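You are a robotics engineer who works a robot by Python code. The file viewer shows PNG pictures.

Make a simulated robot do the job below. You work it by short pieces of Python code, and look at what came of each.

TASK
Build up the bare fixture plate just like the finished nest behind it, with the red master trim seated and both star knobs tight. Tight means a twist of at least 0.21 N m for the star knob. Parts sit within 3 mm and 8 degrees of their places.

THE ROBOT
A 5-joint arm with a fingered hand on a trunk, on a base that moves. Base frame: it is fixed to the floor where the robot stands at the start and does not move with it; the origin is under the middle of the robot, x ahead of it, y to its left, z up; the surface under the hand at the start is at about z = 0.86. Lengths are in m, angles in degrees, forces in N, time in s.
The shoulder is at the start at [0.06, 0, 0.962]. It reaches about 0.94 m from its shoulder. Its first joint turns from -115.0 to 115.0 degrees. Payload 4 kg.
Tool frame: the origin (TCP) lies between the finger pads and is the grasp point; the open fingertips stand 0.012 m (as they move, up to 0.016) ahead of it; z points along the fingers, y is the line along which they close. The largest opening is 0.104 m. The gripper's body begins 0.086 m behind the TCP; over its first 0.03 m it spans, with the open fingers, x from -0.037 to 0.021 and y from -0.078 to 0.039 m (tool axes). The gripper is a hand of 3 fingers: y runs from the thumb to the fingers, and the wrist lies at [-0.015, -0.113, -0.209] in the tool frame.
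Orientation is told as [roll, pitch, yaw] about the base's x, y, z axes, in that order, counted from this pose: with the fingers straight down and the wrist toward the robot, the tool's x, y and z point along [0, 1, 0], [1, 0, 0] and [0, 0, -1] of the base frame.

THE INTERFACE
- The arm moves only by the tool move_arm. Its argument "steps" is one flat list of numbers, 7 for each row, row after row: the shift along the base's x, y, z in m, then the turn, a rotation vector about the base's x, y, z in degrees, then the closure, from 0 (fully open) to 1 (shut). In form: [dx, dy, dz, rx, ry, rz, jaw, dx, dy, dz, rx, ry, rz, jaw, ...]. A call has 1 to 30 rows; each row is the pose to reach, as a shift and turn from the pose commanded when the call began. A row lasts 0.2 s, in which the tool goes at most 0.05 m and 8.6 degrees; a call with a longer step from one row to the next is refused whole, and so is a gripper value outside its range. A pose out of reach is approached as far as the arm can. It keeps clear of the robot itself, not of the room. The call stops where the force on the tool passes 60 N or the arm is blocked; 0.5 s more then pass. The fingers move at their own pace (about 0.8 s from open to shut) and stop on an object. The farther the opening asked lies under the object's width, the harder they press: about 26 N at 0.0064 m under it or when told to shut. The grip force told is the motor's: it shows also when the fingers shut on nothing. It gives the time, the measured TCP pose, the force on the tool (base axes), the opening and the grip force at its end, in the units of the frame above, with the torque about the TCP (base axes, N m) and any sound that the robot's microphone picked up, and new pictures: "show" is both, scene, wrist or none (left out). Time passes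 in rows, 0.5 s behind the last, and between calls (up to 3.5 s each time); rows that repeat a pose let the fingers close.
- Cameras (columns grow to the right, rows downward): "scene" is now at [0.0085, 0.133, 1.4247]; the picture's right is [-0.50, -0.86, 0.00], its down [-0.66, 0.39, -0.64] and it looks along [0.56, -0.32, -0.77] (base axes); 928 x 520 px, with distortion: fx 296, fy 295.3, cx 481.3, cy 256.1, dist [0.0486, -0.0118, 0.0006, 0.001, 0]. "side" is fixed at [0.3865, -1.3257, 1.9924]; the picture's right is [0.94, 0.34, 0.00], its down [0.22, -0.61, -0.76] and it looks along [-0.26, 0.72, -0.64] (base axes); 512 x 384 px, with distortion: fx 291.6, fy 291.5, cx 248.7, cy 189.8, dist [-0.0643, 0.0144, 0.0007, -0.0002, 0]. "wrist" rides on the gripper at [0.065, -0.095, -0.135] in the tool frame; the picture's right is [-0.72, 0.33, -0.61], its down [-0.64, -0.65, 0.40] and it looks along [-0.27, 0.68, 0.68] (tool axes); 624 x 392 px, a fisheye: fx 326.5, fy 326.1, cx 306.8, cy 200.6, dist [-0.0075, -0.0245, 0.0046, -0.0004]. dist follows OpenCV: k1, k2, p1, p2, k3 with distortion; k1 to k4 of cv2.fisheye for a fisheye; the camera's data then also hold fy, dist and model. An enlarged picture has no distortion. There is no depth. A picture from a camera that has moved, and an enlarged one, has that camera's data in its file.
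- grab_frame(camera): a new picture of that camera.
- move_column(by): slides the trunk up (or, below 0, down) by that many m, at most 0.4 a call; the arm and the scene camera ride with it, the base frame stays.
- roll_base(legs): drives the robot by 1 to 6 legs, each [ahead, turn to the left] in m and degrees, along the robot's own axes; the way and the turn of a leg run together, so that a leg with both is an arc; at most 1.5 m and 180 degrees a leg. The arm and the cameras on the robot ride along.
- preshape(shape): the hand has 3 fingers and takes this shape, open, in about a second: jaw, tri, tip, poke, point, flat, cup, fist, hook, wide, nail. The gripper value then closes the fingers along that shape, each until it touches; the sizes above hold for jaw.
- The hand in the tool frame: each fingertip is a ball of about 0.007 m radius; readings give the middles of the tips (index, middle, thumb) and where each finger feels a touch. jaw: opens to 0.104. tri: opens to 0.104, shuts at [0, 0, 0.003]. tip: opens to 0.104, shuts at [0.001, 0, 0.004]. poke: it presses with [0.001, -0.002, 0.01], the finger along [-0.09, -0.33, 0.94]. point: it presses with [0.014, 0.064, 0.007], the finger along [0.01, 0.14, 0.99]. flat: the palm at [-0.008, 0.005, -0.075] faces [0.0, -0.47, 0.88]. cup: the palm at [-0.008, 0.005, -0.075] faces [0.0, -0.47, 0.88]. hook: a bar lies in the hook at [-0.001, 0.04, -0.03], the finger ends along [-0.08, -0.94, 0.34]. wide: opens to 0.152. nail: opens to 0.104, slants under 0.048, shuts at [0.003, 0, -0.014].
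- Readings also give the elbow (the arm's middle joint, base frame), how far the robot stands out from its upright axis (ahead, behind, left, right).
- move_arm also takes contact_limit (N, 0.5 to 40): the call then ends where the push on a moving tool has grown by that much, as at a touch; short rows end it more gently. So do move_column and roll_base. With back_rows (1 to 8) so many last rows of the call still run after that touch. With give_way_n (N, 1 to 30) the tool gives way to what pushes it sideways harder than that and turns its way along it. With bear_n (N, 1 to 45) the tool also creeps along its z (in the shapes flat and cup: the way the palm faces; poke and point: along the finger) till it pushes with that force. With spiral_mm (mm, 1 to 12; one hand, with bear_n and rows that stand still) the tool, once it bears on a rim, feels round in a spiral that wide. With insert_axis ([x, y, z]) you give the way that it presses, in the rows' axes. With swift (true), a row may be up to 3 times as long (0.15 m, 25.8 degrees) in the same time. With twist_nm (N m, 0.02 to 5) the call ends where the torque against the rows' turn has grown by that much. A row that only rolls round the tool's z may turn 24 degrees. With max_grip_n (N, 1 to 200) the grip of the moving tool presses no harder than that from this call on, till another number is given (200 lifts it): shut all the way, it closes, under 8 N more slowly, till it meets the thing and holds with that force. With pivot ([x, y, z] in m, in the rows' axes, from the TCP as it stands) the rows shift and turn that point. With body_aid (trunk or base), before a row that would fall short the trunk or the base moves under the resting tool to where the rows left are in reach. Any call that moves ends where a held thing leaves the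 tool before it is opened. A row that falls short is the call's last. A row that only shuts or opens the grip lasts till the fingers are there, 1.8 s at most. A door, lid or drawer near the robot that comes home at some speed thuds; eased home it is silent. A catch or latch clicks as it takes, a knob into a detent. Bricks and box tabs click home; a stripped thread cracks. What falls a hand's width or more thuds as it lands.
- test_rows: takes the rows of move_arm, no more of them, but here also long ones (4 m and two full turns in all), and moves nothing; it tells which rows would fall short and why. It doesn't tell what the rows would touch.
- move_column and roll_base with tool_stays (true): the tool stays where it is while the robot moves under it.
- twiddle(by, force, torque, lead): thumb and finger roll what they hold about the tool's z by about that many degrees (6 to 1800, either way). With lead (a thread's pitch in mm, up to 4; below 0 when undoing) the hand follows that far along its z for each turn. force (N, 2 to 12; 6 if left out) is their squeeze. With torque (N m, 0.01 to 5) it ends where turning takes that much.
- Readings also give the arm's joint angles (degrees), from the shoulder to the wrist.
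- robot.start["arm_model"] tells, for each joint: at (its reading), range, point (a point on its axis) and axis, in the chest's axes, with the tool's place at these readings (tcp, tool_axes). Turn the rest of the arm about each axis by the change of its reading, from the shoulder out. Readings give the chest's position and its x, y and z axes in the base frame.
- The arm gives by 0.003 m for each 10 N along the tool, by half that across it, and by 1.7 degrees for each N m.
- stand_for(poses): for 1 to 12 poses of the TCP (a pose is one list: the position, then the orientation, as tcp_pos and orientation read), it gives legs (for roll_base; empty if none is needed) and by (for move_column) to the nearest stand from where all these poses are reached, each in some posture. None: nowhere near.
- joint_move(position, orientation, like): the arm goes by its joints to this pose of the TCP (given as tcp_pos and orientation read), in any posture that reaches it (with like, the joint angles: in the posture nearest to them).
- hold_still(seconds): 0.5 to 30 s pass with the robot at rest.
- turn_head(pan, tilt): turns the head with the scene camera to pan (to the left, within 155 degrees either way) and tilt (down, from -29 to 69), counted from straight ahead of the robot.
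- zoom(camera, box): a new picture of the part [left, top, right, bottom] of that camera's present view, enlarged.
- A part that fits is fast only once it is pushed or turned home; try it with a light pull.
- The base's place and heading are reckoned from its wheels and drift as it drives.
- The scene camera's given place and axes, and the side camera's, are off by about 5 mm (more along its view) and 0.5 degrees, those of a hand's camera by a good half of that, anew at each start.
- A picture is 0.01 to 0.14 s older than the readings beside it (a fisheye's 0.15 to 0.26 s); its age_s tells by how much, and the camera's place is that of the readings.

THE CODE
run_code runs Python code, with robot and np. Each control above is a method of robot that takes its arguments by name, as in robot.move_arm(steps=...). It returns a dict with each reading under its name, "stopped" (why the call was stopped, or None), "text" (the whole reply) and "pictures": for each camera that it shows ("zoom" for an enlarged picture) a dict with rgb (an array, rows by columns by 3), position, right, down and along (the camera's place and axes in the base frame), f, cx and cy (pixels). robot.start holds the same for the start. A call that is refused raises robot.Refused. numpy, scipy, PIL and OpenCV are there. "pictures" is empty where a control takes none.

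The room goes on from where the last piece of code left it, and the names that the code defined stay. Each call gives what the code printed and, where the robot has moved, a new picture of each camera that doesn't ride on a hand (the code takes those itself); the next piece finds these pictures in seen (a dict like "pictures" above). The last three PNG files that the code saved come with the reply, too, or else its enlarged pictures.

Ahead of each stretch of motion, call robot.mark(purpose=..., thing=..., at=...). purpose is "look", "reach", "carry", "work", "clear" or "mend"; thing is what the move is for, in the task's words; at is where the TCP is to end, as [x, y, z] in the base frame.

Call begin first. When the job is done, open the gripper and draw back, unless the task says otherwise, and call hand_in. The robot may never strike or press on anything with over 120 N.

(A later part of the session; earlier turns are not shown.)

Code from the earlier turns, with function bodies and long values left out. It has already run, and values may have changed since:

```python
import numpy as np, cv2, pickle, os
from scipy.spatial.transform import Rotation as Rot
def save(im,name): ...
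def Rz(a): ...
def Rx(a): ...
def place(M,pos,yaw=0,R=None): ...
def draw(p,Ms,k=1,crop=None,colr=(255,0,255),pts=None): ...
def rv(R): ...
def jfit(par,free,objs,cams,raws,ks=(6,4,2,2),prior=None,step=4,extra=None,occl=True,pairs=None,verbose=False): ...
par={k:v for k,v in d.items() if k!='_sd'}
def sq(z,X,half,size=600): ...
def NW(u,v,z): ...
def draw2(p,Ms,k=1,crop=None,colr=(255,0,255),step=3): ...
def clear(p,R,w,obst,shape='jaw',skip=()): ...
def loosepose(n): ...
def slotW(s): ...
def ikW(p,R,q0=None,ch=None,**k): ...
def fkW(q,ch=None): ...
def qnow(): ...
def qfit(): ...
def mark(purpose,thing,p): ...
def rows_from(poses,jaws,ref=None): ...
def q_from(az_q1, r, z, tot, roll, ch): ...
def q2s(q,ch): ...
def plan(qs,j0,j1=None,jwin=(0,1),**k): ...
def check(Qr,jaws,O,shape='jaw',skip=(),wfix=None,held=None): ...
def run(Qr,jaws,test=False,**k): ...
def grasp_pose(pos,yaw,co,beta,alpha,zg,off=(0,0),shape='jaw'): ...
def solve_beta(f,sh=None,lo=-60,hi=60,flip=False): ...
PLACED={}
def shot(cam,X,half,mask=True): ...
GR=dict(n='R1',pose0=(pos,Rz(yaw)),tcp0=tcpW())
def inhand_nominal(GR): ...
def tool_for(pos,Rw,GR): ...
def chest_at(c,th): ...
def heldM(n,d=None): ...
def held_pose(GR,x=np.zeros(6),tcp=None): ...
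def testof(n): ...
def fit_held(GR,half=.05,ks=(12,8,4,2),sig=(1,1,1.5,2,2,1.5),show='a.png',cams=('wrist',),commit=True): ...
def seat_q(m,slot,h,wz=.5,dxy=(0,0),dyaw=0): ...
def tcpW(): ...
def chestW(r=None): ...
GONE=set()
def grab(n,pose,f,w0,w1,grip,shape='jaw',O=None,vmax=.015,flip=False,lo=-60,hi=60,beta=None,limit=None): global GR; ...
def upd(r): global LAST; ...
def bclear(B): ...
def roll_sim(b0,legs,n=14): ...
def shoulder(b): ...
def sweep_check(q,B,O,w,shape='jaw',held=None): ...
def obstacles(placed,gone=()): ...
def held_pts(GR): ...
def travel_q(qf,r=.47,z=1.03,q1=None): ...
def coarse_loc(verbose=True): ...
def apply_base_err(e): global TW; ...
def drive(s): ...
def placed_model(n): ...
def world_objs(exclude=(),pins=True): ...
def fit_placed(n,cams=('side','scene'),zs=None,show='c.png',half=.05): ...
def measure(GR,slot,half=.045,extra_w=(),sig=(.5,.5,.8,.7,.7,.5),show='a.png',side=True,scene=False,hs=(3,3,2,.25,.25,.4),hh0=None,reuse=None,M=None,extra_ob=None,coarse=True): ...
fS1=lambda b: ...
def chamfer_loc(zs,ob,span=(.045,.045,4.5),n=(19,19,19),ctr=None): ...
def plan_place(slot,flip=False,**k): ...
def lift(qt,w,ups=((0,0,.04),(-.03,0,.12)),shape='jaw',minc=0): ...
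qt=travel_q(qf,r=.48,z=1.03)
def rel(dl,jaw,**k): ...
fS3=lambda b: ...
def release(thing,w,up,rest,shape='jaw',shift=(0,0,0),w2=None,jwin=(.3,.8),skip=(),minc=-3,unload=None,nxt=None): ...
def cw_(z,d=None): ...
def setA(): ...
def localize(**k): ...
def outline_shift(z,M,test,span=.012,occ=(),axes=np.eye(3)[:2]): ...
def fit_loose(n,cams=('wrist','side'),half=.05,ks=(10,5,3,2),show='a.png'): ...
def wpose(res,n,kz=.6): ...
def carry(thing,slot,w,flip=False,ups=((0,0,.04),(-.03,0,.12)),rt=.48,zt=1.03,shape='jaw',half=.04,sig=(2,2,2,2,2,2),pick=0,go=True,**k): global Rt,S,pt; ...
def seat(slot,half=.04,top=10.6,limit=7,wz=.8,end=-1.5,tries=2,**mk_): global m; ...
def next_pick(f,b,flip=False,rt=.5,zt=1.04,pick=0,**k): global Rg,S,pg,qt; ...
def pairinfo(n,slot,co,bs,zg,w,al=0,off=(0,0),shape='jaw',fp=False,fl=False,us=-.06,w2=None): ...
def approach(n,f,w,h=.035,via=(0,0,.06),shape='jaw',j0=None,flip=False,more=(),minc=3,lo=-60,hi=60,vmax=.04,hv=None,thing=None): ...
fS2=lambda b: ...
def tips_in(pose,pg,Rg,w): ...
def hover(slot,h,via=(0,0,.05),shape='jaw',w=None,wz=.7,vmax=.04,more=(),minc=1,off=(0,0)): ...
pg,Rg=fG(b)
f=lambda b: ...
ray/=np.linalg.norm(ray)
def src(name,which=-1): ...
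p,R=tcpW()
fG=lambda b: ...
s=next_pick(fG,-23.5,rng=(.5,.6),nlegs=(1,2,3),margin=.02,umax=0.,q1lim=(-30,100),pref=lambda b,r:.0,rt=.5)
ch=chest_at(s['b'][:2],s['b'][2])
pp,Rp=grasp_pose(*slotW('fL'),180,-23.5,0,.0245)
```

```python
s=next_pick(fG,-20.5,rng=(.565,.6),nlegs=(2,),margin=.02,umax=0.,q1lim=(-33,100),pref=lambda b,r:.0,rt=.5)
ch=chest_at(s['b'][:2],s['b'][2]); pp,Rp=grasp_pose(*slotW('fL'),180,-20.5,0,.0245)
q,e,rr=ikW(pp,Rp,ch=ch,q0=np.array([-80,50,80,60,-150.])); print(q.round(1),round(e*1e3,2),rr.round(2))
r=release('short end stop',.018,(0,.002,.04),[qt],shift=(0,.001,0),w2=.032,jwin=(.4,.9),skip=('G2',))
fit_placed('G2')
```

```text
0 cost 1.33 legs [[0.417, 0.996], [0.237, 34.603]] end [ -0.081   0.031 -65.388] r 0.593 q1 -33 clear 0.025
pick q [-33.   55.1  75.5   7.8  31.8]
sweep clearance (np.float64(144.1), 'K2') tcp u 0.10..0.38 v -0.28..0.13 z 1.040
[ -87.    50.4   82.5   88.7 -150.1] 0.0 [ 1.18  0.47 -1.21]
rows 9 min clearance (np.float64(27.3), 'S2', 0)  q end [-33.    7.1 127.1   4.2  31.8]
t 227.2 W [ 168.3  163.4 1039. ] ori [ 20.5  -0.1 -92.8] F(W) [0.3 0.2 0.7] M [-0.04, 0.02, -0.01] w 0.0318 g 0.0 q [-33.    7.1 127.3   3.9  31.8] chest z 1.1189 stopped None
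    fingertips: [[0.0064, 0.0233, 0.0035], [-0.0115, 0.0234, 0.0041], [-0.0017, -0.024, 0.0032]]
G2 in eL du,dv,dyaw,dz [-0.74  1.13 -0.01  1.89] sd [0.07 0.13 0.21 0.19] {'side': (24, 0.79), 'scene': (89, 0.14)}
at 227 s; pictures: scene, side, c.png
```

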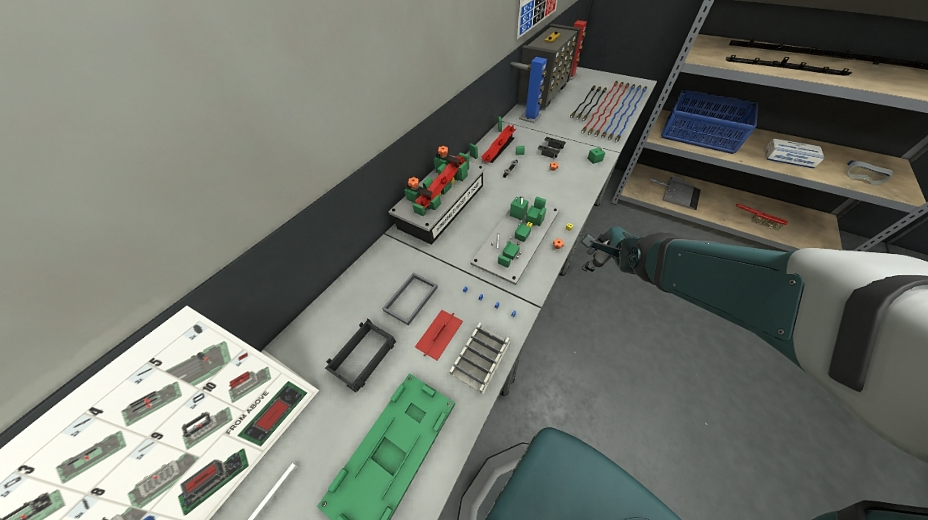

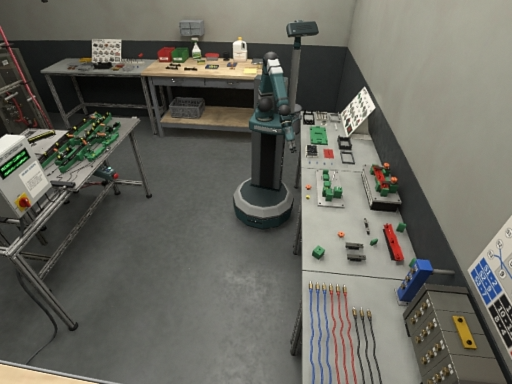

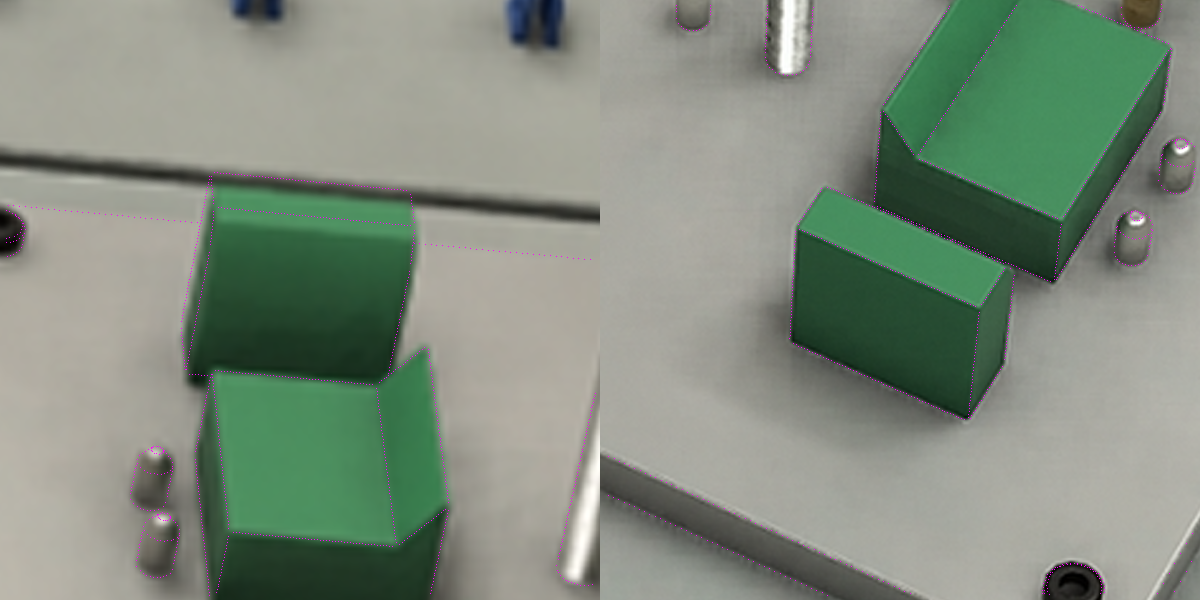

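```python
par['aG2']=np.zeros(4); ps,ys=slotW('eL'); X=ps+[0,0,.015]
zs=[shot(c,X,.08) for c in ('side','scene')]
Ms=[v[0](par) for k,v in world_objs().items() if k in('G2','S2','plate','studL') or k.startswith('p_')]
save(np.hstack([draw2(sq(cw_(z),X,.04),Ms) for z in zs]),'a.png')
```

```text
at 227 s; pictures: a.png
```

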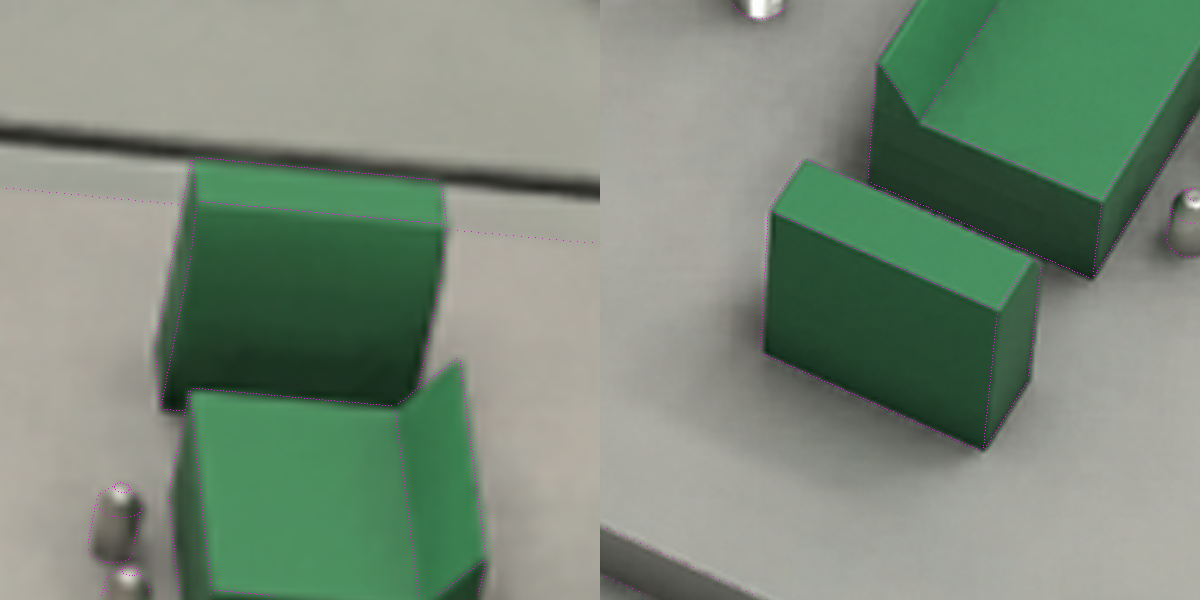

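```python
mark('reach','short front guide',pg)
r=drive(s); localize()
b=solve_beta(fG); pp,Rp=grasp_pose(*slotW('fL'),180,b,0,.0245); q,e,rr=ikW(pp,Rp,q0=np.array([-80,50,80,60,-150.])); print('place',q.round(1),round(e*1e3,2),rr.round(2))
r=approach('G4',fG,.034,h=.03,via=(-.02,.015,.06))
res,zs=fit_loose('G4')
```

```text
t 231.4 stopped None planned [ -0.081   0.031 -65.388] odo [ -0.084   0.022 -67.166]
base [ -0.089   0.014 -67.617] odometry error [-4.68 -7.99 -0.45] chamfer 0.40 n 2501 med 0.27
place [ -91.4   53.6   76.9   91.8 -147.7] 0.0 [ 1.02  0.45 -1.09]
rows 10 min clearance (np.float64(17.9), 'G4', 9)  q end [-37.1  51.9  77.1   8.8  34. ]
beta -22.1 q [-37.1  55.   76.6   6.1  34. ] at grasp [(np.float64(13.3), 'table'), (np.float64(34.0), 'bar'), (np.float64(40.5), 'stands'), (np.float64(44.2), 'W2')]
t 234.1 W [ 580.4 -390.5  919.7] ori [ 22.2   0.1 -57.4] F(W) [-1.  -1.2 -0.6] M [0.02, 0.0, 0.01] w 0.0341 g 0.0 q [-37.1  51.7  77.    9.   34.1] chest z 1.1206 stopped None
    fingertips: [[0.0064, 0.0233, 0.0035], [-0.0114, 0.0239, 0.0041], [0.0002, -0.0255, 0.0018]]
wrist [ 577.49 -392.1   122.72    0.11] delta [-2.02 -3.03  0.04] {(0, 'G4'): (62, 0.18)}
side [ 579.39 -389.09  122.73   -0.  ] delta [-0.12 -0.02  0.04] {(0, 'G4'): (38, 0.26)}
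at 234 s; pictures: scene, side, b.png, a.png
```

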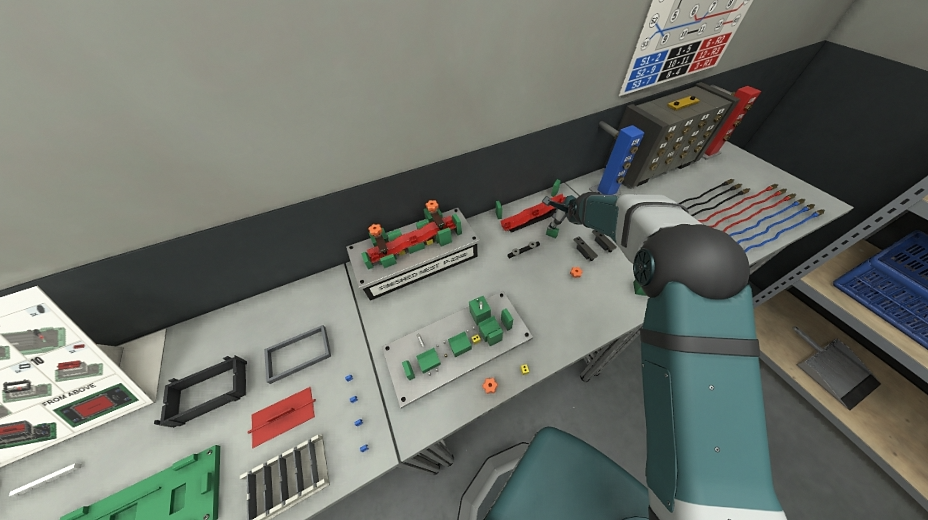

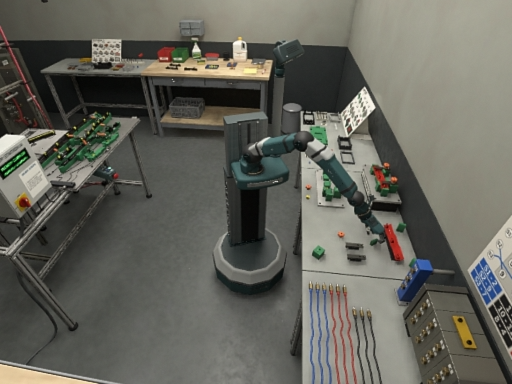

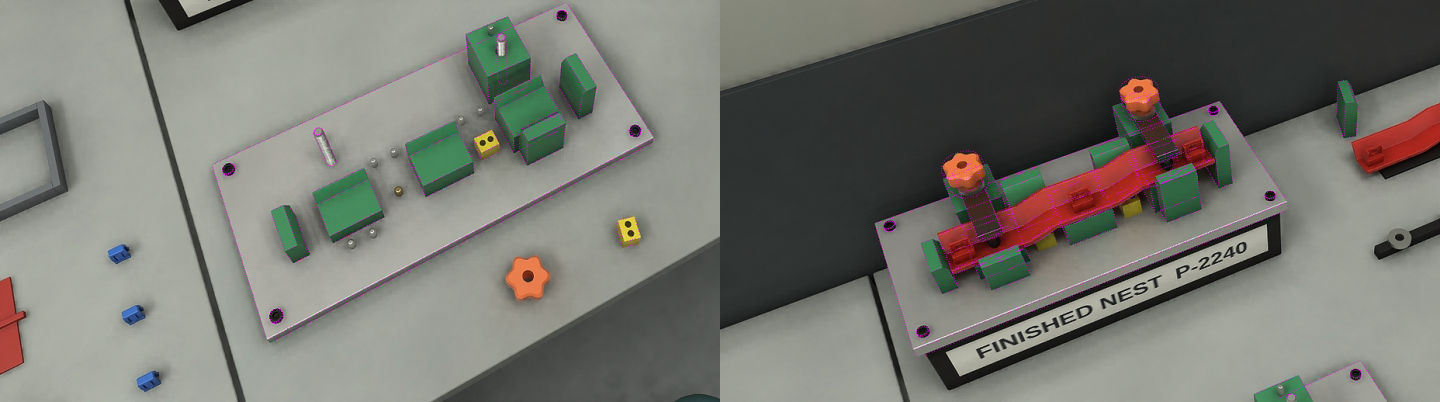

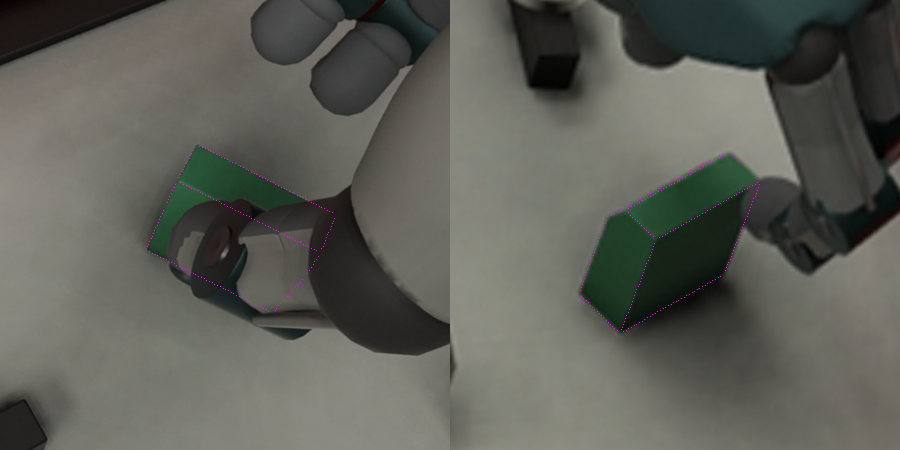

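```python
pose=wpose(res,'G4'); ps,ys=slotW('fL'); qfl=np.array([-80,50,80,60,-150.])
for b_ in (-28,-26,-24,-22,-20,-18,-16):
    p_,R_=grasp_pose(*pose,180,b_,0,.0238); G_=dict(n='G4',pose0=(pose[0],Rz(pose[1])),tcp0=(p_,R_)); G_['t'],G_['R']=inhand_nominal(G_)
    o=[]
    for rx in (0,3.3):
        Ro=Rx(rx); G2_={**G_,'t':Ro@G_['t'],'R':Ro@G_['R']}
        pt_,Rt_=tool_for(ps,Rz(ys),G2_); q,e,rr=ikW(pt_,Rt_,tool=G2_['t'],q0=qfl); o.append((q.round(0).tolist(),rr.round(1).tolist()))
    print(b_,o,'pick resid',ikW(p_,R_,q0=qnow(),wrot=np.diag([1,1,.1]))[2].round(1))
```

```text
-28 [([-91.0, 56.0, 73.0, 95.0, -144.0], [3.3, 1.4, -4.1]), ([-92.0, 58.0, 71.0, 99.0, -143.0], [1.9, 0.9, -2.7])] pick resid [-0.1  0.  -5.9]
-26 [([-91.0, 55.0, 75.0, 94.0, -145.0], [2.6, 1.1, -3.1]), ([-91.0, 57.0, 72.0, 97.0, -145.0], [1.3, 0.6, -1.7])] pick resid [-0.   0.  -4.1]
-24 [([-91.0, 54.0, 76.0, 93.0, -146.0], [1.8, 0.8, -2.1]), ([-91.0, 57.0, 73.0, 96.0, -146.0], [0.6, 0.2, -0.7])] pick resid [-0.   0.  -2.2]
-22 [([-91.0, 54.0, 77.0, 92.0, -148.0], [1.0, 0.4, -1.1]), ([-91.0, 56.0, 74.0, 95.0, -148.0], [-0.2, -0.1, 0.2])] pick resid [-0.   0.  -0.2]
-20 [([-91.0, 53.0, 78.0, 91.0, -149.0], [0.1, 0.0, -0.1]), ([-91.0, 55.0, 75.0, 94.0, -149.0], [-1.0, -0.4, 1.2])] pick resid [ 0.  -0.   1.9]
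-18 [([-91.0, 52.0, 79.0, 89.0, -150.0], [-0.8, -0.3, 0.8]), ([-91.0, 54.0, 76.0, 93.0, -150.0], [-1.8, -0.8, 2.1])] pick resid [ 0. -0.  4.]
-16 [([-91.0, 51.0, 80.0, 88.0, -152.0], [-1.7, -0.7, 1.8]), ([-91.0, 54.0, 77.0, 92.0, -152.0], [-2.6, -1.1, 3.1])] pick resid [ 0.1 -0.   6.3]
at 234 s; pictures: none, as the robot has not moved
```

```python
f=lambda b:grasp_pose(*pose,180,b,0,.0238)
r=grab('G4',pose,f,.034,.026,15)
x=fit_held(GR,half=.04,ks=(16,8,4,2),sig=(2,2,2,2,2,2))
```

```text
beta -21.8 q [-36.8  55.   76.6   6.2  33.6] [-0.  0. -0.]
t 236.6 W [ 576.1 -392.9  888.1] ori [ 21.8  -0.  -57.2] F(W) [0.1 0.3 0.7] M [0.02, 0.01, -0.02] w 0.0118 g 15.2 q [-36.8  54.8  77.    6.1  33.5] chest z 1.1206 stopped None
    fingertips: [[0.0064, 0.0094, 0.0037], [-0.0106, 0.01, 0.0031], [0.0007, -0.0145, 0.0018]] | touch: [[0.0065, 0.0044, 0.0046], [-0.0111, 0.0045, 0.0025], [0.0002, -0.0086, 0.002]]
err [-1.05 -0.59 -0.31] [-0.   -0.07  0.04]
in-hand change [-1.43 -0.82  2.56  1.87 -0.91  1.41] [0.08 0.16 0.23 0.1  0.1  0.12] {(0, 'G4'): (122, 0.27)}
at 237 s; pictures: scene, side, a.png
```

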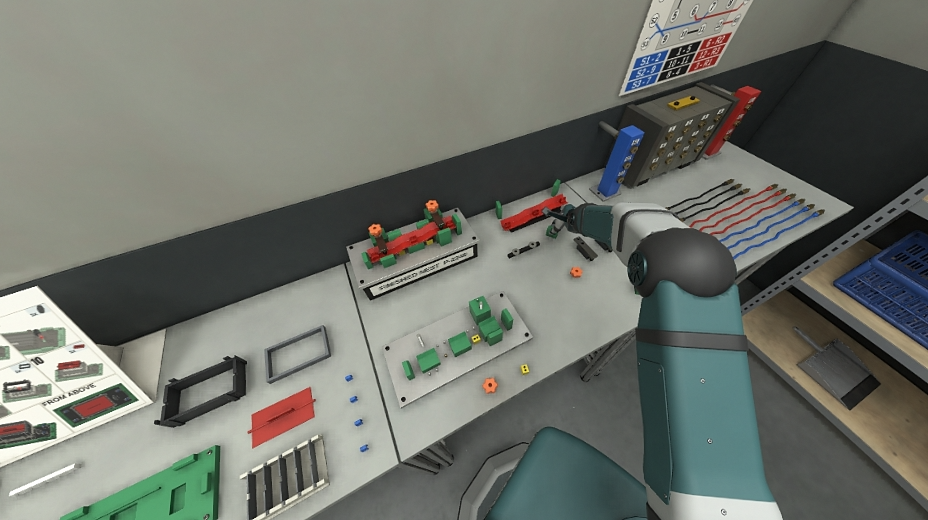

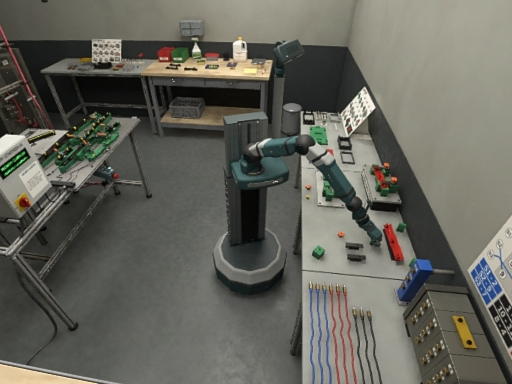

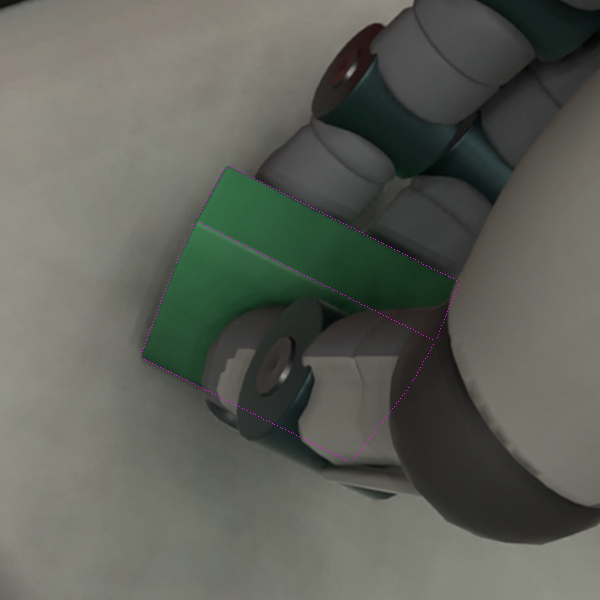

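```python
ps,ys=slotW('fL'); pt,Rt=tool_for(ps,Rz(ys),GR)
kk=dict(tool=GR['t'],q0=qfl)
qh=ikW(pt+[-.005,0,.075],Rt,**kk)[0]; print(qh.round(1),ikW(pt,Rt,**kk)[2].round(2))
p,R=tcpW(); q1_=ikW(p+[0,0,.04],R,q0=qnow())[0]; q2_=ikW(p+[-.04,.03,.12],R,q0=qnow())[0]
print(src('smooth_path'),src('timed'),src('q2s'),src('q_from'))
s2=np.array(q2s(q2_,chestW())); sh_=np.array(q2s(qh,chestW())); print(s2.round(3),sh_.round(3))
```

```text
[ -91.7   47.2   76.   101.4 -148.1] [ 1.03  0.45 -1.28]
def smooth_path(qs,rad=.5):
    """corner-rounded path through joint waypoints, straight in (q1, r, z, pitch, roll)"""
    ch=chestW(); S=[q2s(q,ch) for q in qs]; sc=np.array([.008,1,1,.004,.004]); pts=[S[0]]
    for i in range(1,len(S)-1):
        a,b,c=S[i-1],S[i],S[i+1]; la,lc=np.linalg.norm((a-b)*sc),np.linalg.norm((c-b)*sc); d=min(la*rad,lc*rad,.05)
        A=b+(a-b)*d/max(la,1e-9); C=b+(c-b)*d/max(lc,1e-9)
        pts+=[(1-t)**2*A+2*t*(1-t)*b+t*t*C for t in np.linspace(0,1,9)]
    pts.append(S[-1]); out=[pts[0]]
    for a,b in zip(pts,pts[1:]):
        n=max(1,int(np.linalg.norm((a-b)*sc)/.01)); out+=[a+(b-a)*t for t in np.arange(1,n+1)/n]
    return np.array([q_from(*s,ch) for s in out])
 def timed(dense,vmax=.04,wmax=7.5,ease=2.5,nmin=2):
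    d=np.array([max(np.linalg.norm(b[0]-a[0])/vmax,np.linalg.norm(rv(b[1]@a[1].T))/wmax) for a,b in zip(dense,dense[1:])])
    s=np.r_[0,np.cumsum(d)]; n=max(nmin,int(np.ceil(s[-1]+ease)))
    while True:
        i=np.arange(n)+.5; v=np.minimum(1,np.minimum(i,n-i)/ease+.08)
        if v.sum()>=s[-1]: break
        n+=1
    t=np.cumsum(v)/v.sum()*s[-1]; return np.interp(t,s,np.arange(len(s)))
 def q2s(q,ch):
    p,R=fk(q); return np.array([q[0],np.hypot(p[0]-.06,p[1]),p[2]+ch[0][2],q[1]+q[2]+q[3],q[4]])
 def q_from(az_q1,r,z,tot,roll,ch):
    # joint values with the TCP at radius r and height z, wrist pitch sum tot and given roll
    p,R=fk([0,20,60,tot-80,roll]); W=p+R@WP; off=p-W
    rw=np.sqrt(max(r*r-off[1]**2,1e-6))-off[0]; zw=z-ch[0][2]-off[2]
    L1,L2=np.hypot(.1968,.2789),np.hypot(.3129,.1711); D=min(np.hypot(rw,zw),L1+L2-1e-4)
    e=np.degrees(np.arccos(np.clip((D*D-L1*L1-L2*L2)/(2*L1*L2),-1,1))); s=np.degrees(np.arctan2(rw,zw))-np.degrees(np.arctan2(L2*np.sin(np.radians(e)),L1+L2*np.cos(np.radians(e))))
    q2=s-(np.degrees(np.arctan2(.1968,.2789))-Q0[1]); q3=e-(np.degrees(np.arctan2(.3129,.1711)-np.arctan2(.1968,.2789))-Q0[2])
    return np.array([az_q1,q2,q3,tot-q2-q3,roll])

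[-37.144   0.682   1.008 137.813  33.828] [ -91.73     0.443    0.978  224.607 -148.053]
at 237 s; pictures: none, as the robot has not moved
```

```python
def go_path(qs,w,shape='jaw',minc=3,j0=1.,j1=None,jwin=(0,1),held=True,static=2,skip=(),dry=False,k0=1,**k):
    Qr,js=plan(qs,j0,j1,jwin=jwin,**k)
    c,lim=check(Qr[k0:],js[k0:],obstacles(PLACED,GONE),shape,wfix=w,held=held_pts(GR) if held else None,skip=skip); assert c>minc and not lim
    for i in range(static): Qr=np.vstack([Qr,Qr[-1]]); js=np.r_[js,js[-1]]
    tx=robot.test_rows(steps=rows_from([fkW(q) for q in Qr[:30]],js[:30],fkW(qfit())))['text']
    if dry or 'every row' not in tx.split('\n')[0]: print(tx); return Qr
    return run(Qr,js)
smid=(s2+sh_)/2; smid[2]=1.04; qm=q_from(*smid,chestW())
Qr=go_path([q1_,q2_,qm,qh],.014,dry=True,wmax=8.2); print(Qr.round(0)[::3])
```

```text
rows 35 min clearance (np.float64(40.3), 'held-studL', 30)  q end [ -91.7   47.2   76.   101.5 -148.1]
would fall short: row 27, 28, 29, 30 (row 27: the arm can't take that pose from this posture; short by 0.019 m and 348.0 degrees; another posture of the arm reaches the last pose; with body_aid the robot looks for a place from which the rows are in reach)
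fingertips at the last pose, as now bent (base frame): [[0.355, 0.159, 0.995], [0.36, 0.173, 0.988], [0.379, 0.159, 1.002]]
[[ -37.   54.   77.    7.   34.]
 [ -37.   39.   87.   12.   33.]
 [ -43.   36.   85.   26.   15.]
 [ -48.   37.   79.   39.   -2.]
 [ -53.   38.   74.   51.  -20.]
 [ -58.   40.   70.   62.  -37.]
 [ -64.   41.   68.   71.  -55.]
 [ -69.   42.   68.   78.  -72.]
 [ -74.   43.   70.   84.  -89.]
 [ -79.   44.   72.   89. -107.]
 [ -85.   45.   74.   94. -124.]
 [ -90.   47.   75.  100. -142.]
 [ -92.   47.   76.  101. -148.]]
at 237 s; pictures: scene, side
```

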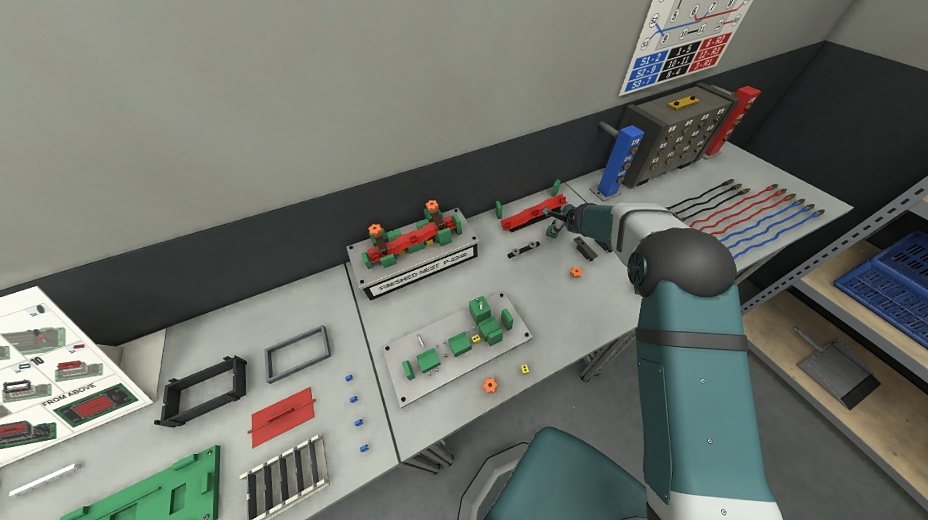

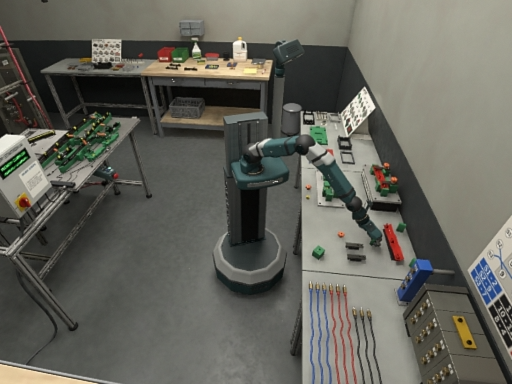

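```python
print(src('rows_from'),src('run'))
_rf=rows_from
def rows_from(poses,jaws,ref):
    A=np.array(_rf(poses,jaws,ref)).reshape(-1,7); prev=np.zeros(3)
    for a in A:
        v=a[3:6].copy(); n=np.linalg.norm(v)
        if n>90:
            alt=v*(1-360/n)
            if np.linalg.norm(alt-prev)<np.linalg.norm(v-prev): v=alt
        a[3:6]=prev=v
    return [round(float(x),5) for x in A.ravel()]
Qr=go_path([q1_,q2_,qm,qh],.014,dry=True,wmax=8.2)
A=np.array(rows_from([fkW(q) for q in Qr[:30]],np.ones(30),fkW(qfit()))).reshape(-1,7); print(np.linalg.norm(np.diff(A[:,3:6],axis=0),axis=1).round(1))
```

```text
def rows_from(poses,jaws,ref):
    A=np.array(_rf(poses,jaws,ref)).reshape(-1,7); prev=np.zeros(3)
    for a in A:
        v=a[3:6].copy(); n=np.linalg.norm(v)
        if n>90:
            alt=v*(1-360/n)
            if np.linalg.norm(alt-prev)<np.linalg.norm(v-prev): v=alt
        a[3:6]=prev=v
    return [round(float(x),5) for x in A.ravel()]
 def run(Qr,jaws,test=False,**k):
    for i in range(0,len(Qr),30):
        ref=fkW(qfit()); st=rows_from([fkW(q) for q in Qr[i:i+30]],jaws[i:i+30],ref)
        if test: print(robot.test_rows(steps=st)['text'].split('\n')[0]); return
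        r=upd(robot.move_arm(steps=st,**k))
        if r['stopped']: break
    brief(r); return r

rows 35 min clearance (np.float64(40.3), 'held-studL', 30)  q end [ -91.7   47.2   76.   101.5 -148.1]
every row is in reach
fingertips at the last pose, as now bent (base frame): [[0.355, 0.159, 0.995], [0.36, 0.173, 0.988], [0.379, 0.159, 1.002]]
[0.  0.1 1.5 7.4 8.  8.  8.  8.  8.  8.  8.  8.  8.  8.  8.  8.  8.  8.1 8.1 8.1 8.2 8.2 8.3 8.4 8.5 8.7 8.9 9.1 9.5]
at 237 s; pictures: scene, side
```

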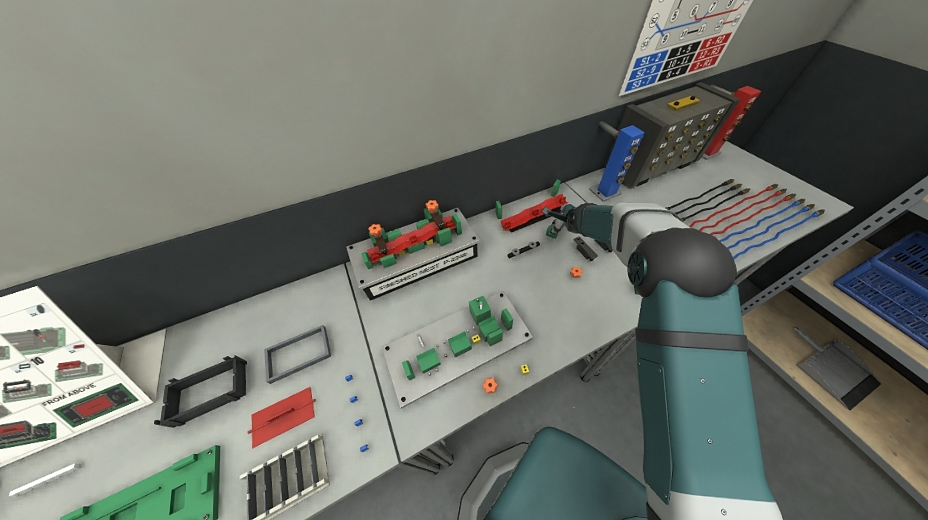

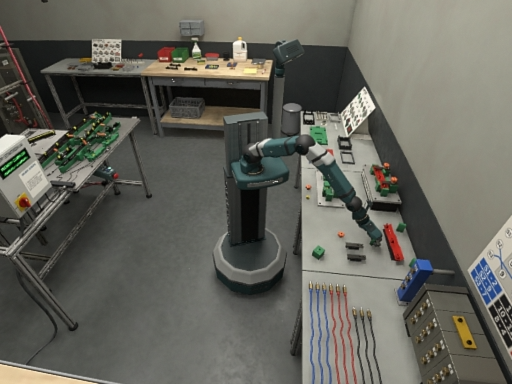

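```python
mark('carry','short front guide',pt)
Qr,js=plan([q1_,q2_,qm,qh],1.,wmax=10.2); print(len(Qr)); c,lim=check(Qr[1:],js[1:],obstacles(PLACED,GONE),'jaw',wfix=.014,held=held_pts(GR)); assert c>10 and not lim and len(Qr)<=30
r=run(Qr,js,swift=True)
r=upd(robot.hold_still(seconds=.5)) if False else r
x=fit_held(GR,half=.04,ks=(16,8,4,2),sig=(2,2,2,3,3,3))
print(ikW(*tool_for(ps,Rz(ys),GR),tool=GR['t'],q0=qnow()))
```

```text
30
rows 29 min clearance (np.float64(39.0), 'held-studL', 25)  q end [ -91.7   47.2   76.   101.5 -148.1]
t 243.1 W [350.2 107.5 978.1] ori [ 21.9  -2.9 178.8] F(W) [ 0.1 -0.1 -0.5] M [0.0, 0.0, -0.01] w 0.0101 g 14.9 q [ -91.7   47.1   76.   101.7 -148. ] chest z 1.1206 stopped None
    fingertips: [[0.0037, 0.0069, 0.0036], [-0.0115, 0.0106, 0.0041], [-0.001, -0.0149, 0.0019]] | touch: [[0.0055, 0.0049, 0.0026], [-0.0111, 0.0044, 0.0027], [-0.0017, -0.0095, 0.0032]]
in-hand change [-0.67  0.45 -0.38  0.69  0.49 -4.29] [0.07 0.15 0.2  0.1  0.09 0.11] {(0, 'G4'): (120, 0.1)}
(array([ -91.608 ,   54.6106,   75.3476,   93.5912, -145.2074]), np.float64(1.2144942228082585e-06), array([-0.7964, -0.3501,  0.947 ]))
at 243 s; pictures: scene, side, a.png
```

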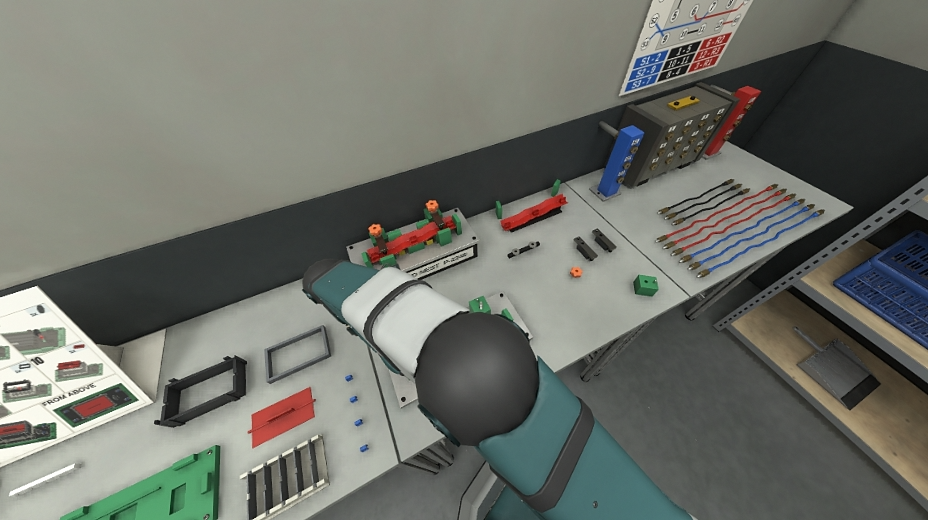

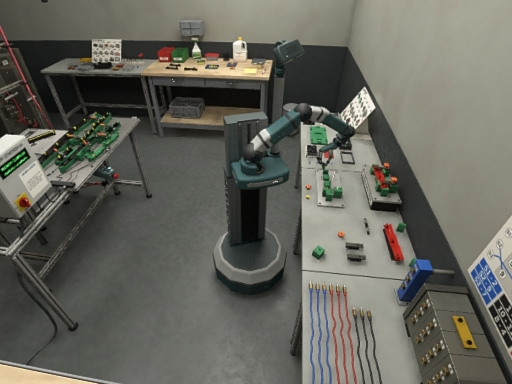

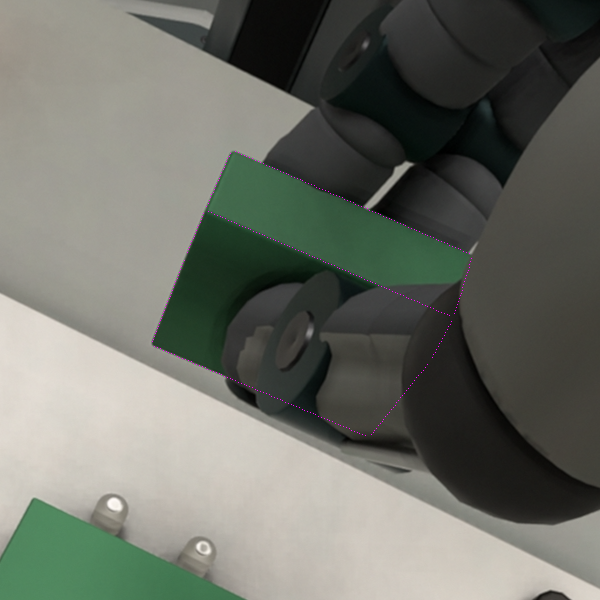

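```python
r=hover('fL',.016,via=(-.002,0,.025),w=.014,off=(-.003,0))
x=fit_held(GR,half=.04,ks=(16,8,4,2),sig=(1,1,1,2,2,2),show='b.png')
m=measure(GR,'fL',half=.04,sig=(.5,.5,.6,.8,.8,.8))
print(seat_q(m,'fL',11,.9,(0,0))[2])
```

```text
residual rot [-0.55 -0.24  1.35]
rows 4 min clearance (np.float64(3.8), 'held-S2', 3)  q end [ -91.7   52.5   76.5   94.6 -145.6]
t 244.4 W [352.5 109.1 920.2] ori [ 23.   -1.2 177.2] F(W) [-0.1 -0.8 -1.4] M [0.04, 0.05, -0.01] w 0.0101 g 15.0 q [ -91.8   52.4   76.3   95.  -145.6] chest z 1.1206 stopped None
    fingertips: [[0.0037, 0.0069, 0.0036], [-0.0115, 0.0106, 0.0041], [-0.001, -0.0149, 0.0019]] | touch: [[0.0054, 0.0042, 0.0026], [-0.0112, 0.0049, 0.0029], [-0.0015, -0.01, 0.0012]]
in-hand change [ 0.01 -0.02 -0.02  0.02  0.08 -0.06] [0.05 0.11 0.15 0.08 0.08 0.1 ] {(0, 'G4'): (120, 0.1)}
x [ 0.01 -0.02 -0.03 -0.04  0.   -0.04] hh [ 2.71  1.28  0.39  0.   -0.11  0.23] side [ 0.03 -0.24] {'wrist': (4389, 0.5), 'wrist*': (157, 0.1), 'side': (900, 0.31), 'side*': (14, 1.67)}
OFFSET from seat mm [-0.8   2.74 17.67] rot [-0.74 -0.14  1.8 ]
[-0.8599 -0.3755  1.2631]
at 244 s; pictures: scene, side, b.png, a.png
```

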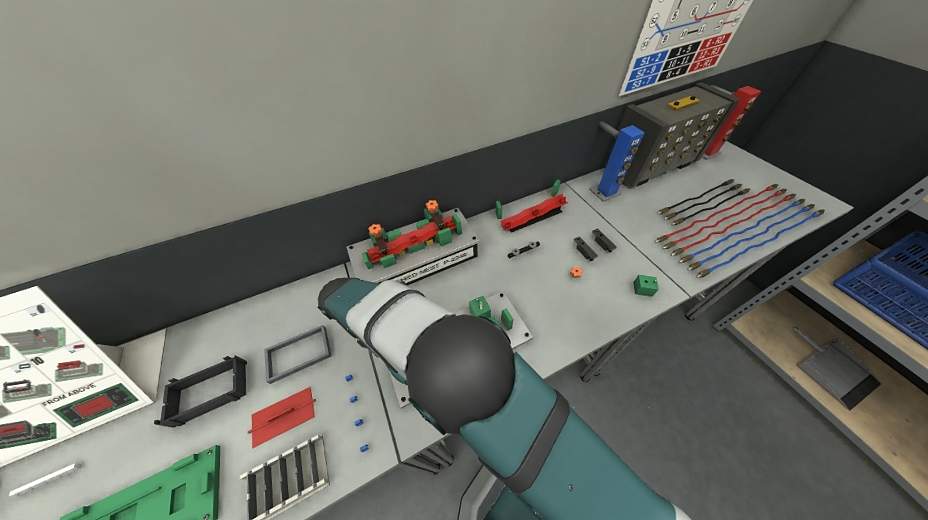

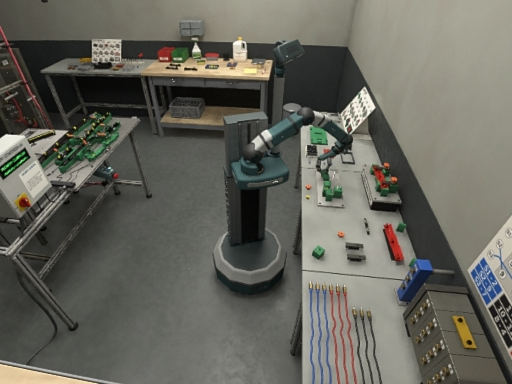

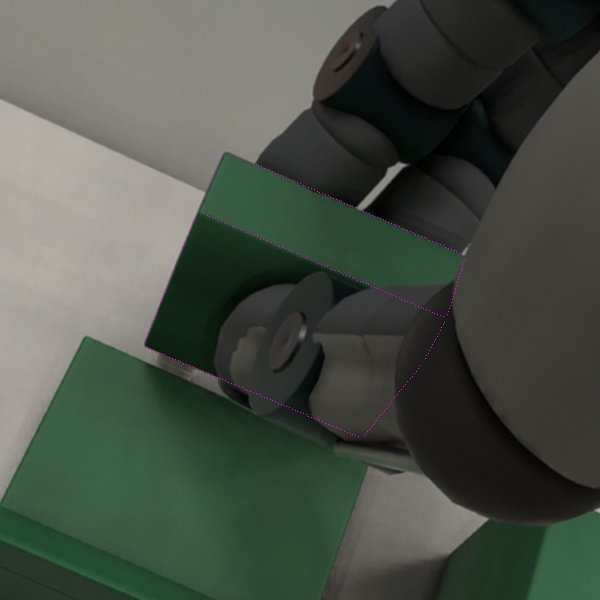

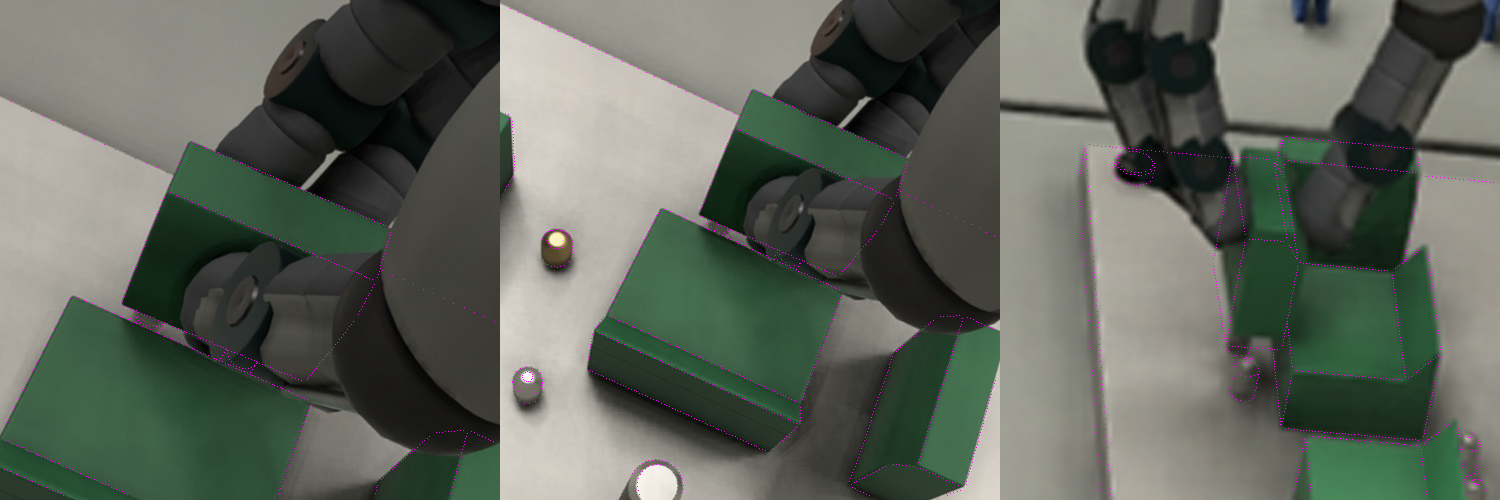

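```python
X=m['obj'][0]+[0,0,.016]
zs_=[shot('side',X,.06),shot('wrist',X,.03)]
ims=[sq(cw_(z),X,.03)['rgb'] if isinstance(sq(cw_(z),X,.03),dict) else None for z in zs_]
def enh(a,g=.6): return (255*(a/255.)**g).astype(np.uint8)
save(np.hstack([enh(i) for i in ims]),'a.png')
Xn=NW(-40.5,80,16); zn=[shot('side',Xn,.06),shot('scene',Xn,.06)]
save(np.hstack([enh(sq(cw_(z),Xn,.035)['rgb']) for z in zn if z is not None]),'b.png')
```

```text
at 244 s; pictures: a.png, b.png
```

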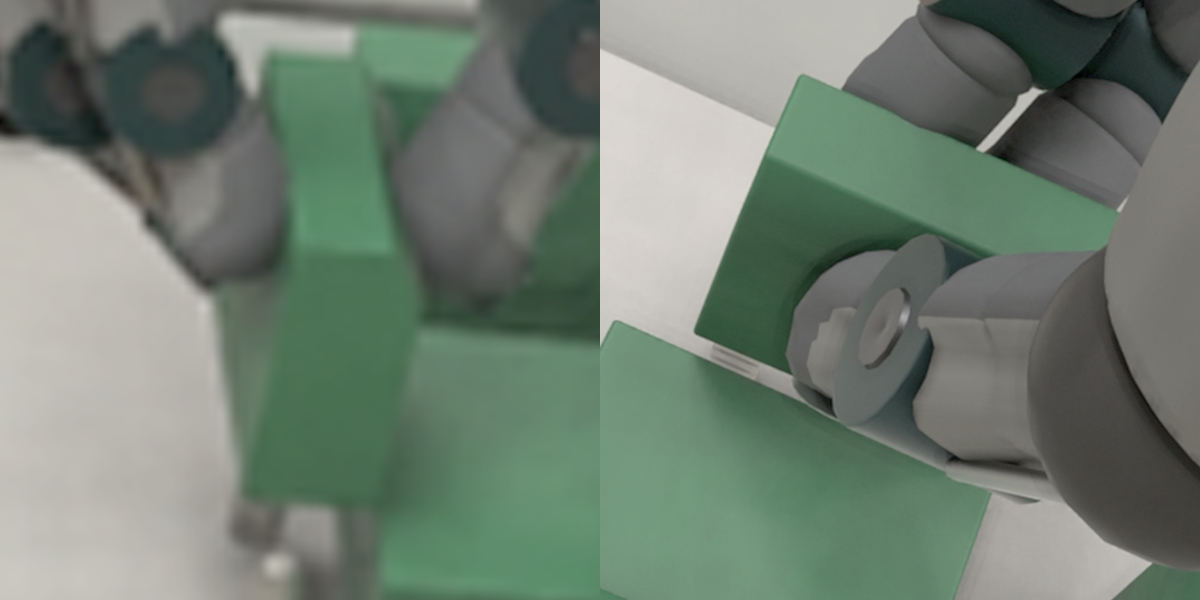

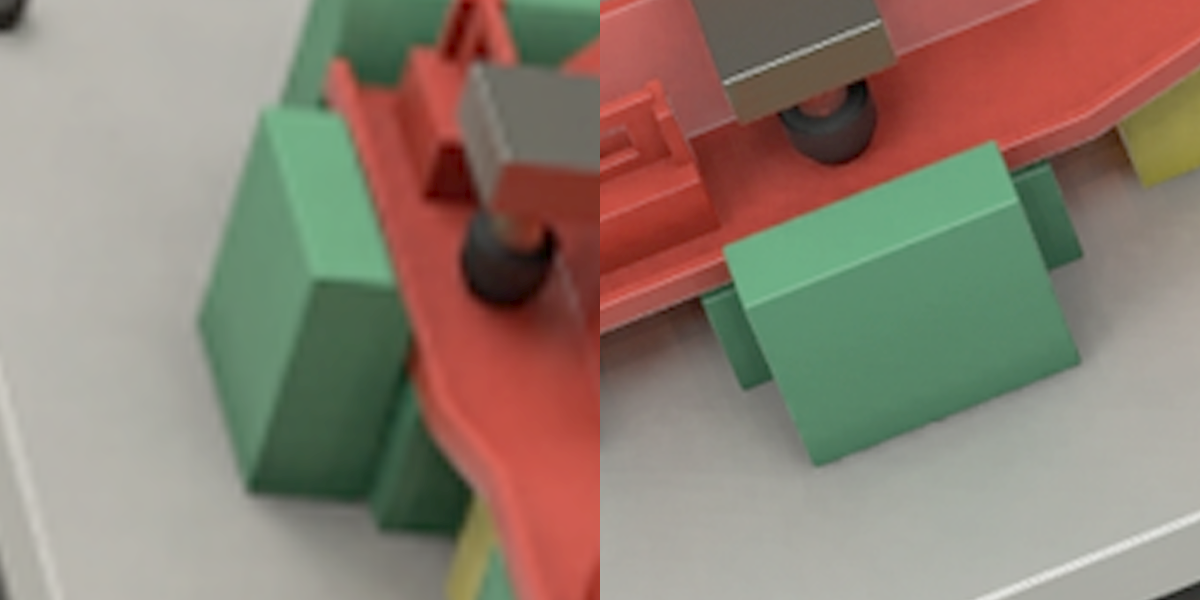

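```python
def refit2(m,slot,steps=(0,2,4),wt=3.,half=.04,sig=(3,3,3,3,3,3),show='b.png',cams=('side',)):
    """refit the held part only, hand pose as found in m, from the wrist and a fixed camera, trying starts along the wrist ray"""
    n=GR['n']; M=heldM(n); tcp=m['tcp']; rd=m['read']; Rh=tcp[1]@rd[1].T; X=m['obj'][0]+m['obj'][1]@M[0].mean(0)
    zw=m['zs'][0]; zo=[z for z in (shot(c,X,.06) for c in cams) if z is not None]
    for z in zo: z['wt']=wt; z['ks']=1.
    qw=dict(cw_(zw)); qw['position']=tcp[0]+Rh@(qw['position']-rd[0])
    for k in('right','down','along'): qw[k]=Rh@qw[k]
    cs=[qw]
    for z in zo:
        q=dict(cw_(z)); o=m['d']['s'+z['cam']]; q['position']=q['position']+(o[0]*q['right']+o[1]*q['down'])/1e3; cs.append(q)
    rr=qw['position']-X; rr=tcp[1].T@rr/np.linalg.norm(rr); best=None
    mod=lambda d:place(M,held_pose(GR,d['x'],tcp)[0],R=held_pose(GR,d['x'],tcp)[1])
    for s in steps:
        d,info=jfit({**par,'x':np.r_[rr*s,0,0,0]},['x'],{n:(mod,testof(n))},[(lambda q:lambda d:q)(q) for q in cs],[zw]+zo,ks=(5,3,2),prior=lambda d:d['x']/np.array(sig)*2)
        sc=sum(v[1] for v in info.values()); print(s,d['x'].round(2),info)
        if len(info)==len(cs) and (best is None or sc<best[0]): best=(sc,d)
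    d=best[1]; save(np.hstack([draw(sq(q,X,half),[mod(d)]) for q in cs]),show)
    a,b=held_pose(GR,d['x'],tcp); ps,ys=slotW(slot); m['obj']=(a,b); m['e']=(a-ps)*1e3; m['rot']=rv(b@Rz(ys).T)
    Ro=Rot.from_rotvec(d['x'][3:],degrees=True).as_matrix(); GR['t']=Ro@GR['t']+d['x'][:3]/1e3; GR['R']=Ro@GR['R']
    print('OFFSET',m['e'].round(2),'rot',m['rot'].round(2))
refit2(m,'fL',steps=(0,2,4,6))
```

```text
0 [ 0.48 -1.06 -1.48 -0.55  0.    0.03] {(0, 'G4'): (120, 0.2), (1, 'G4'): (20, 3.18)}
2 [ 0.81 -1.81 -2.46 -1.07  0.07 -0.33] {(0, 'G4'): (119, 0.13), (1, 'G4'): (20, 1.12)}
4 [ 0.5  -1.09 -1.54 -0.57  0.    0.05] {(0, 'G4'): (119, 0.21), (1, 'G4'): (20, 3.06)}
6 [ 0.36 -0.78 -1.11 -0.39 -0.    0.07] {(0, 'G4'): (119, 0.18), (1, 'G4'): (20, 3.92)}
OFFSET [ 0.48  2.85 20.21] rot [-0.75  0.98  1.7 ]
at 244 s; pictures: b.png
```

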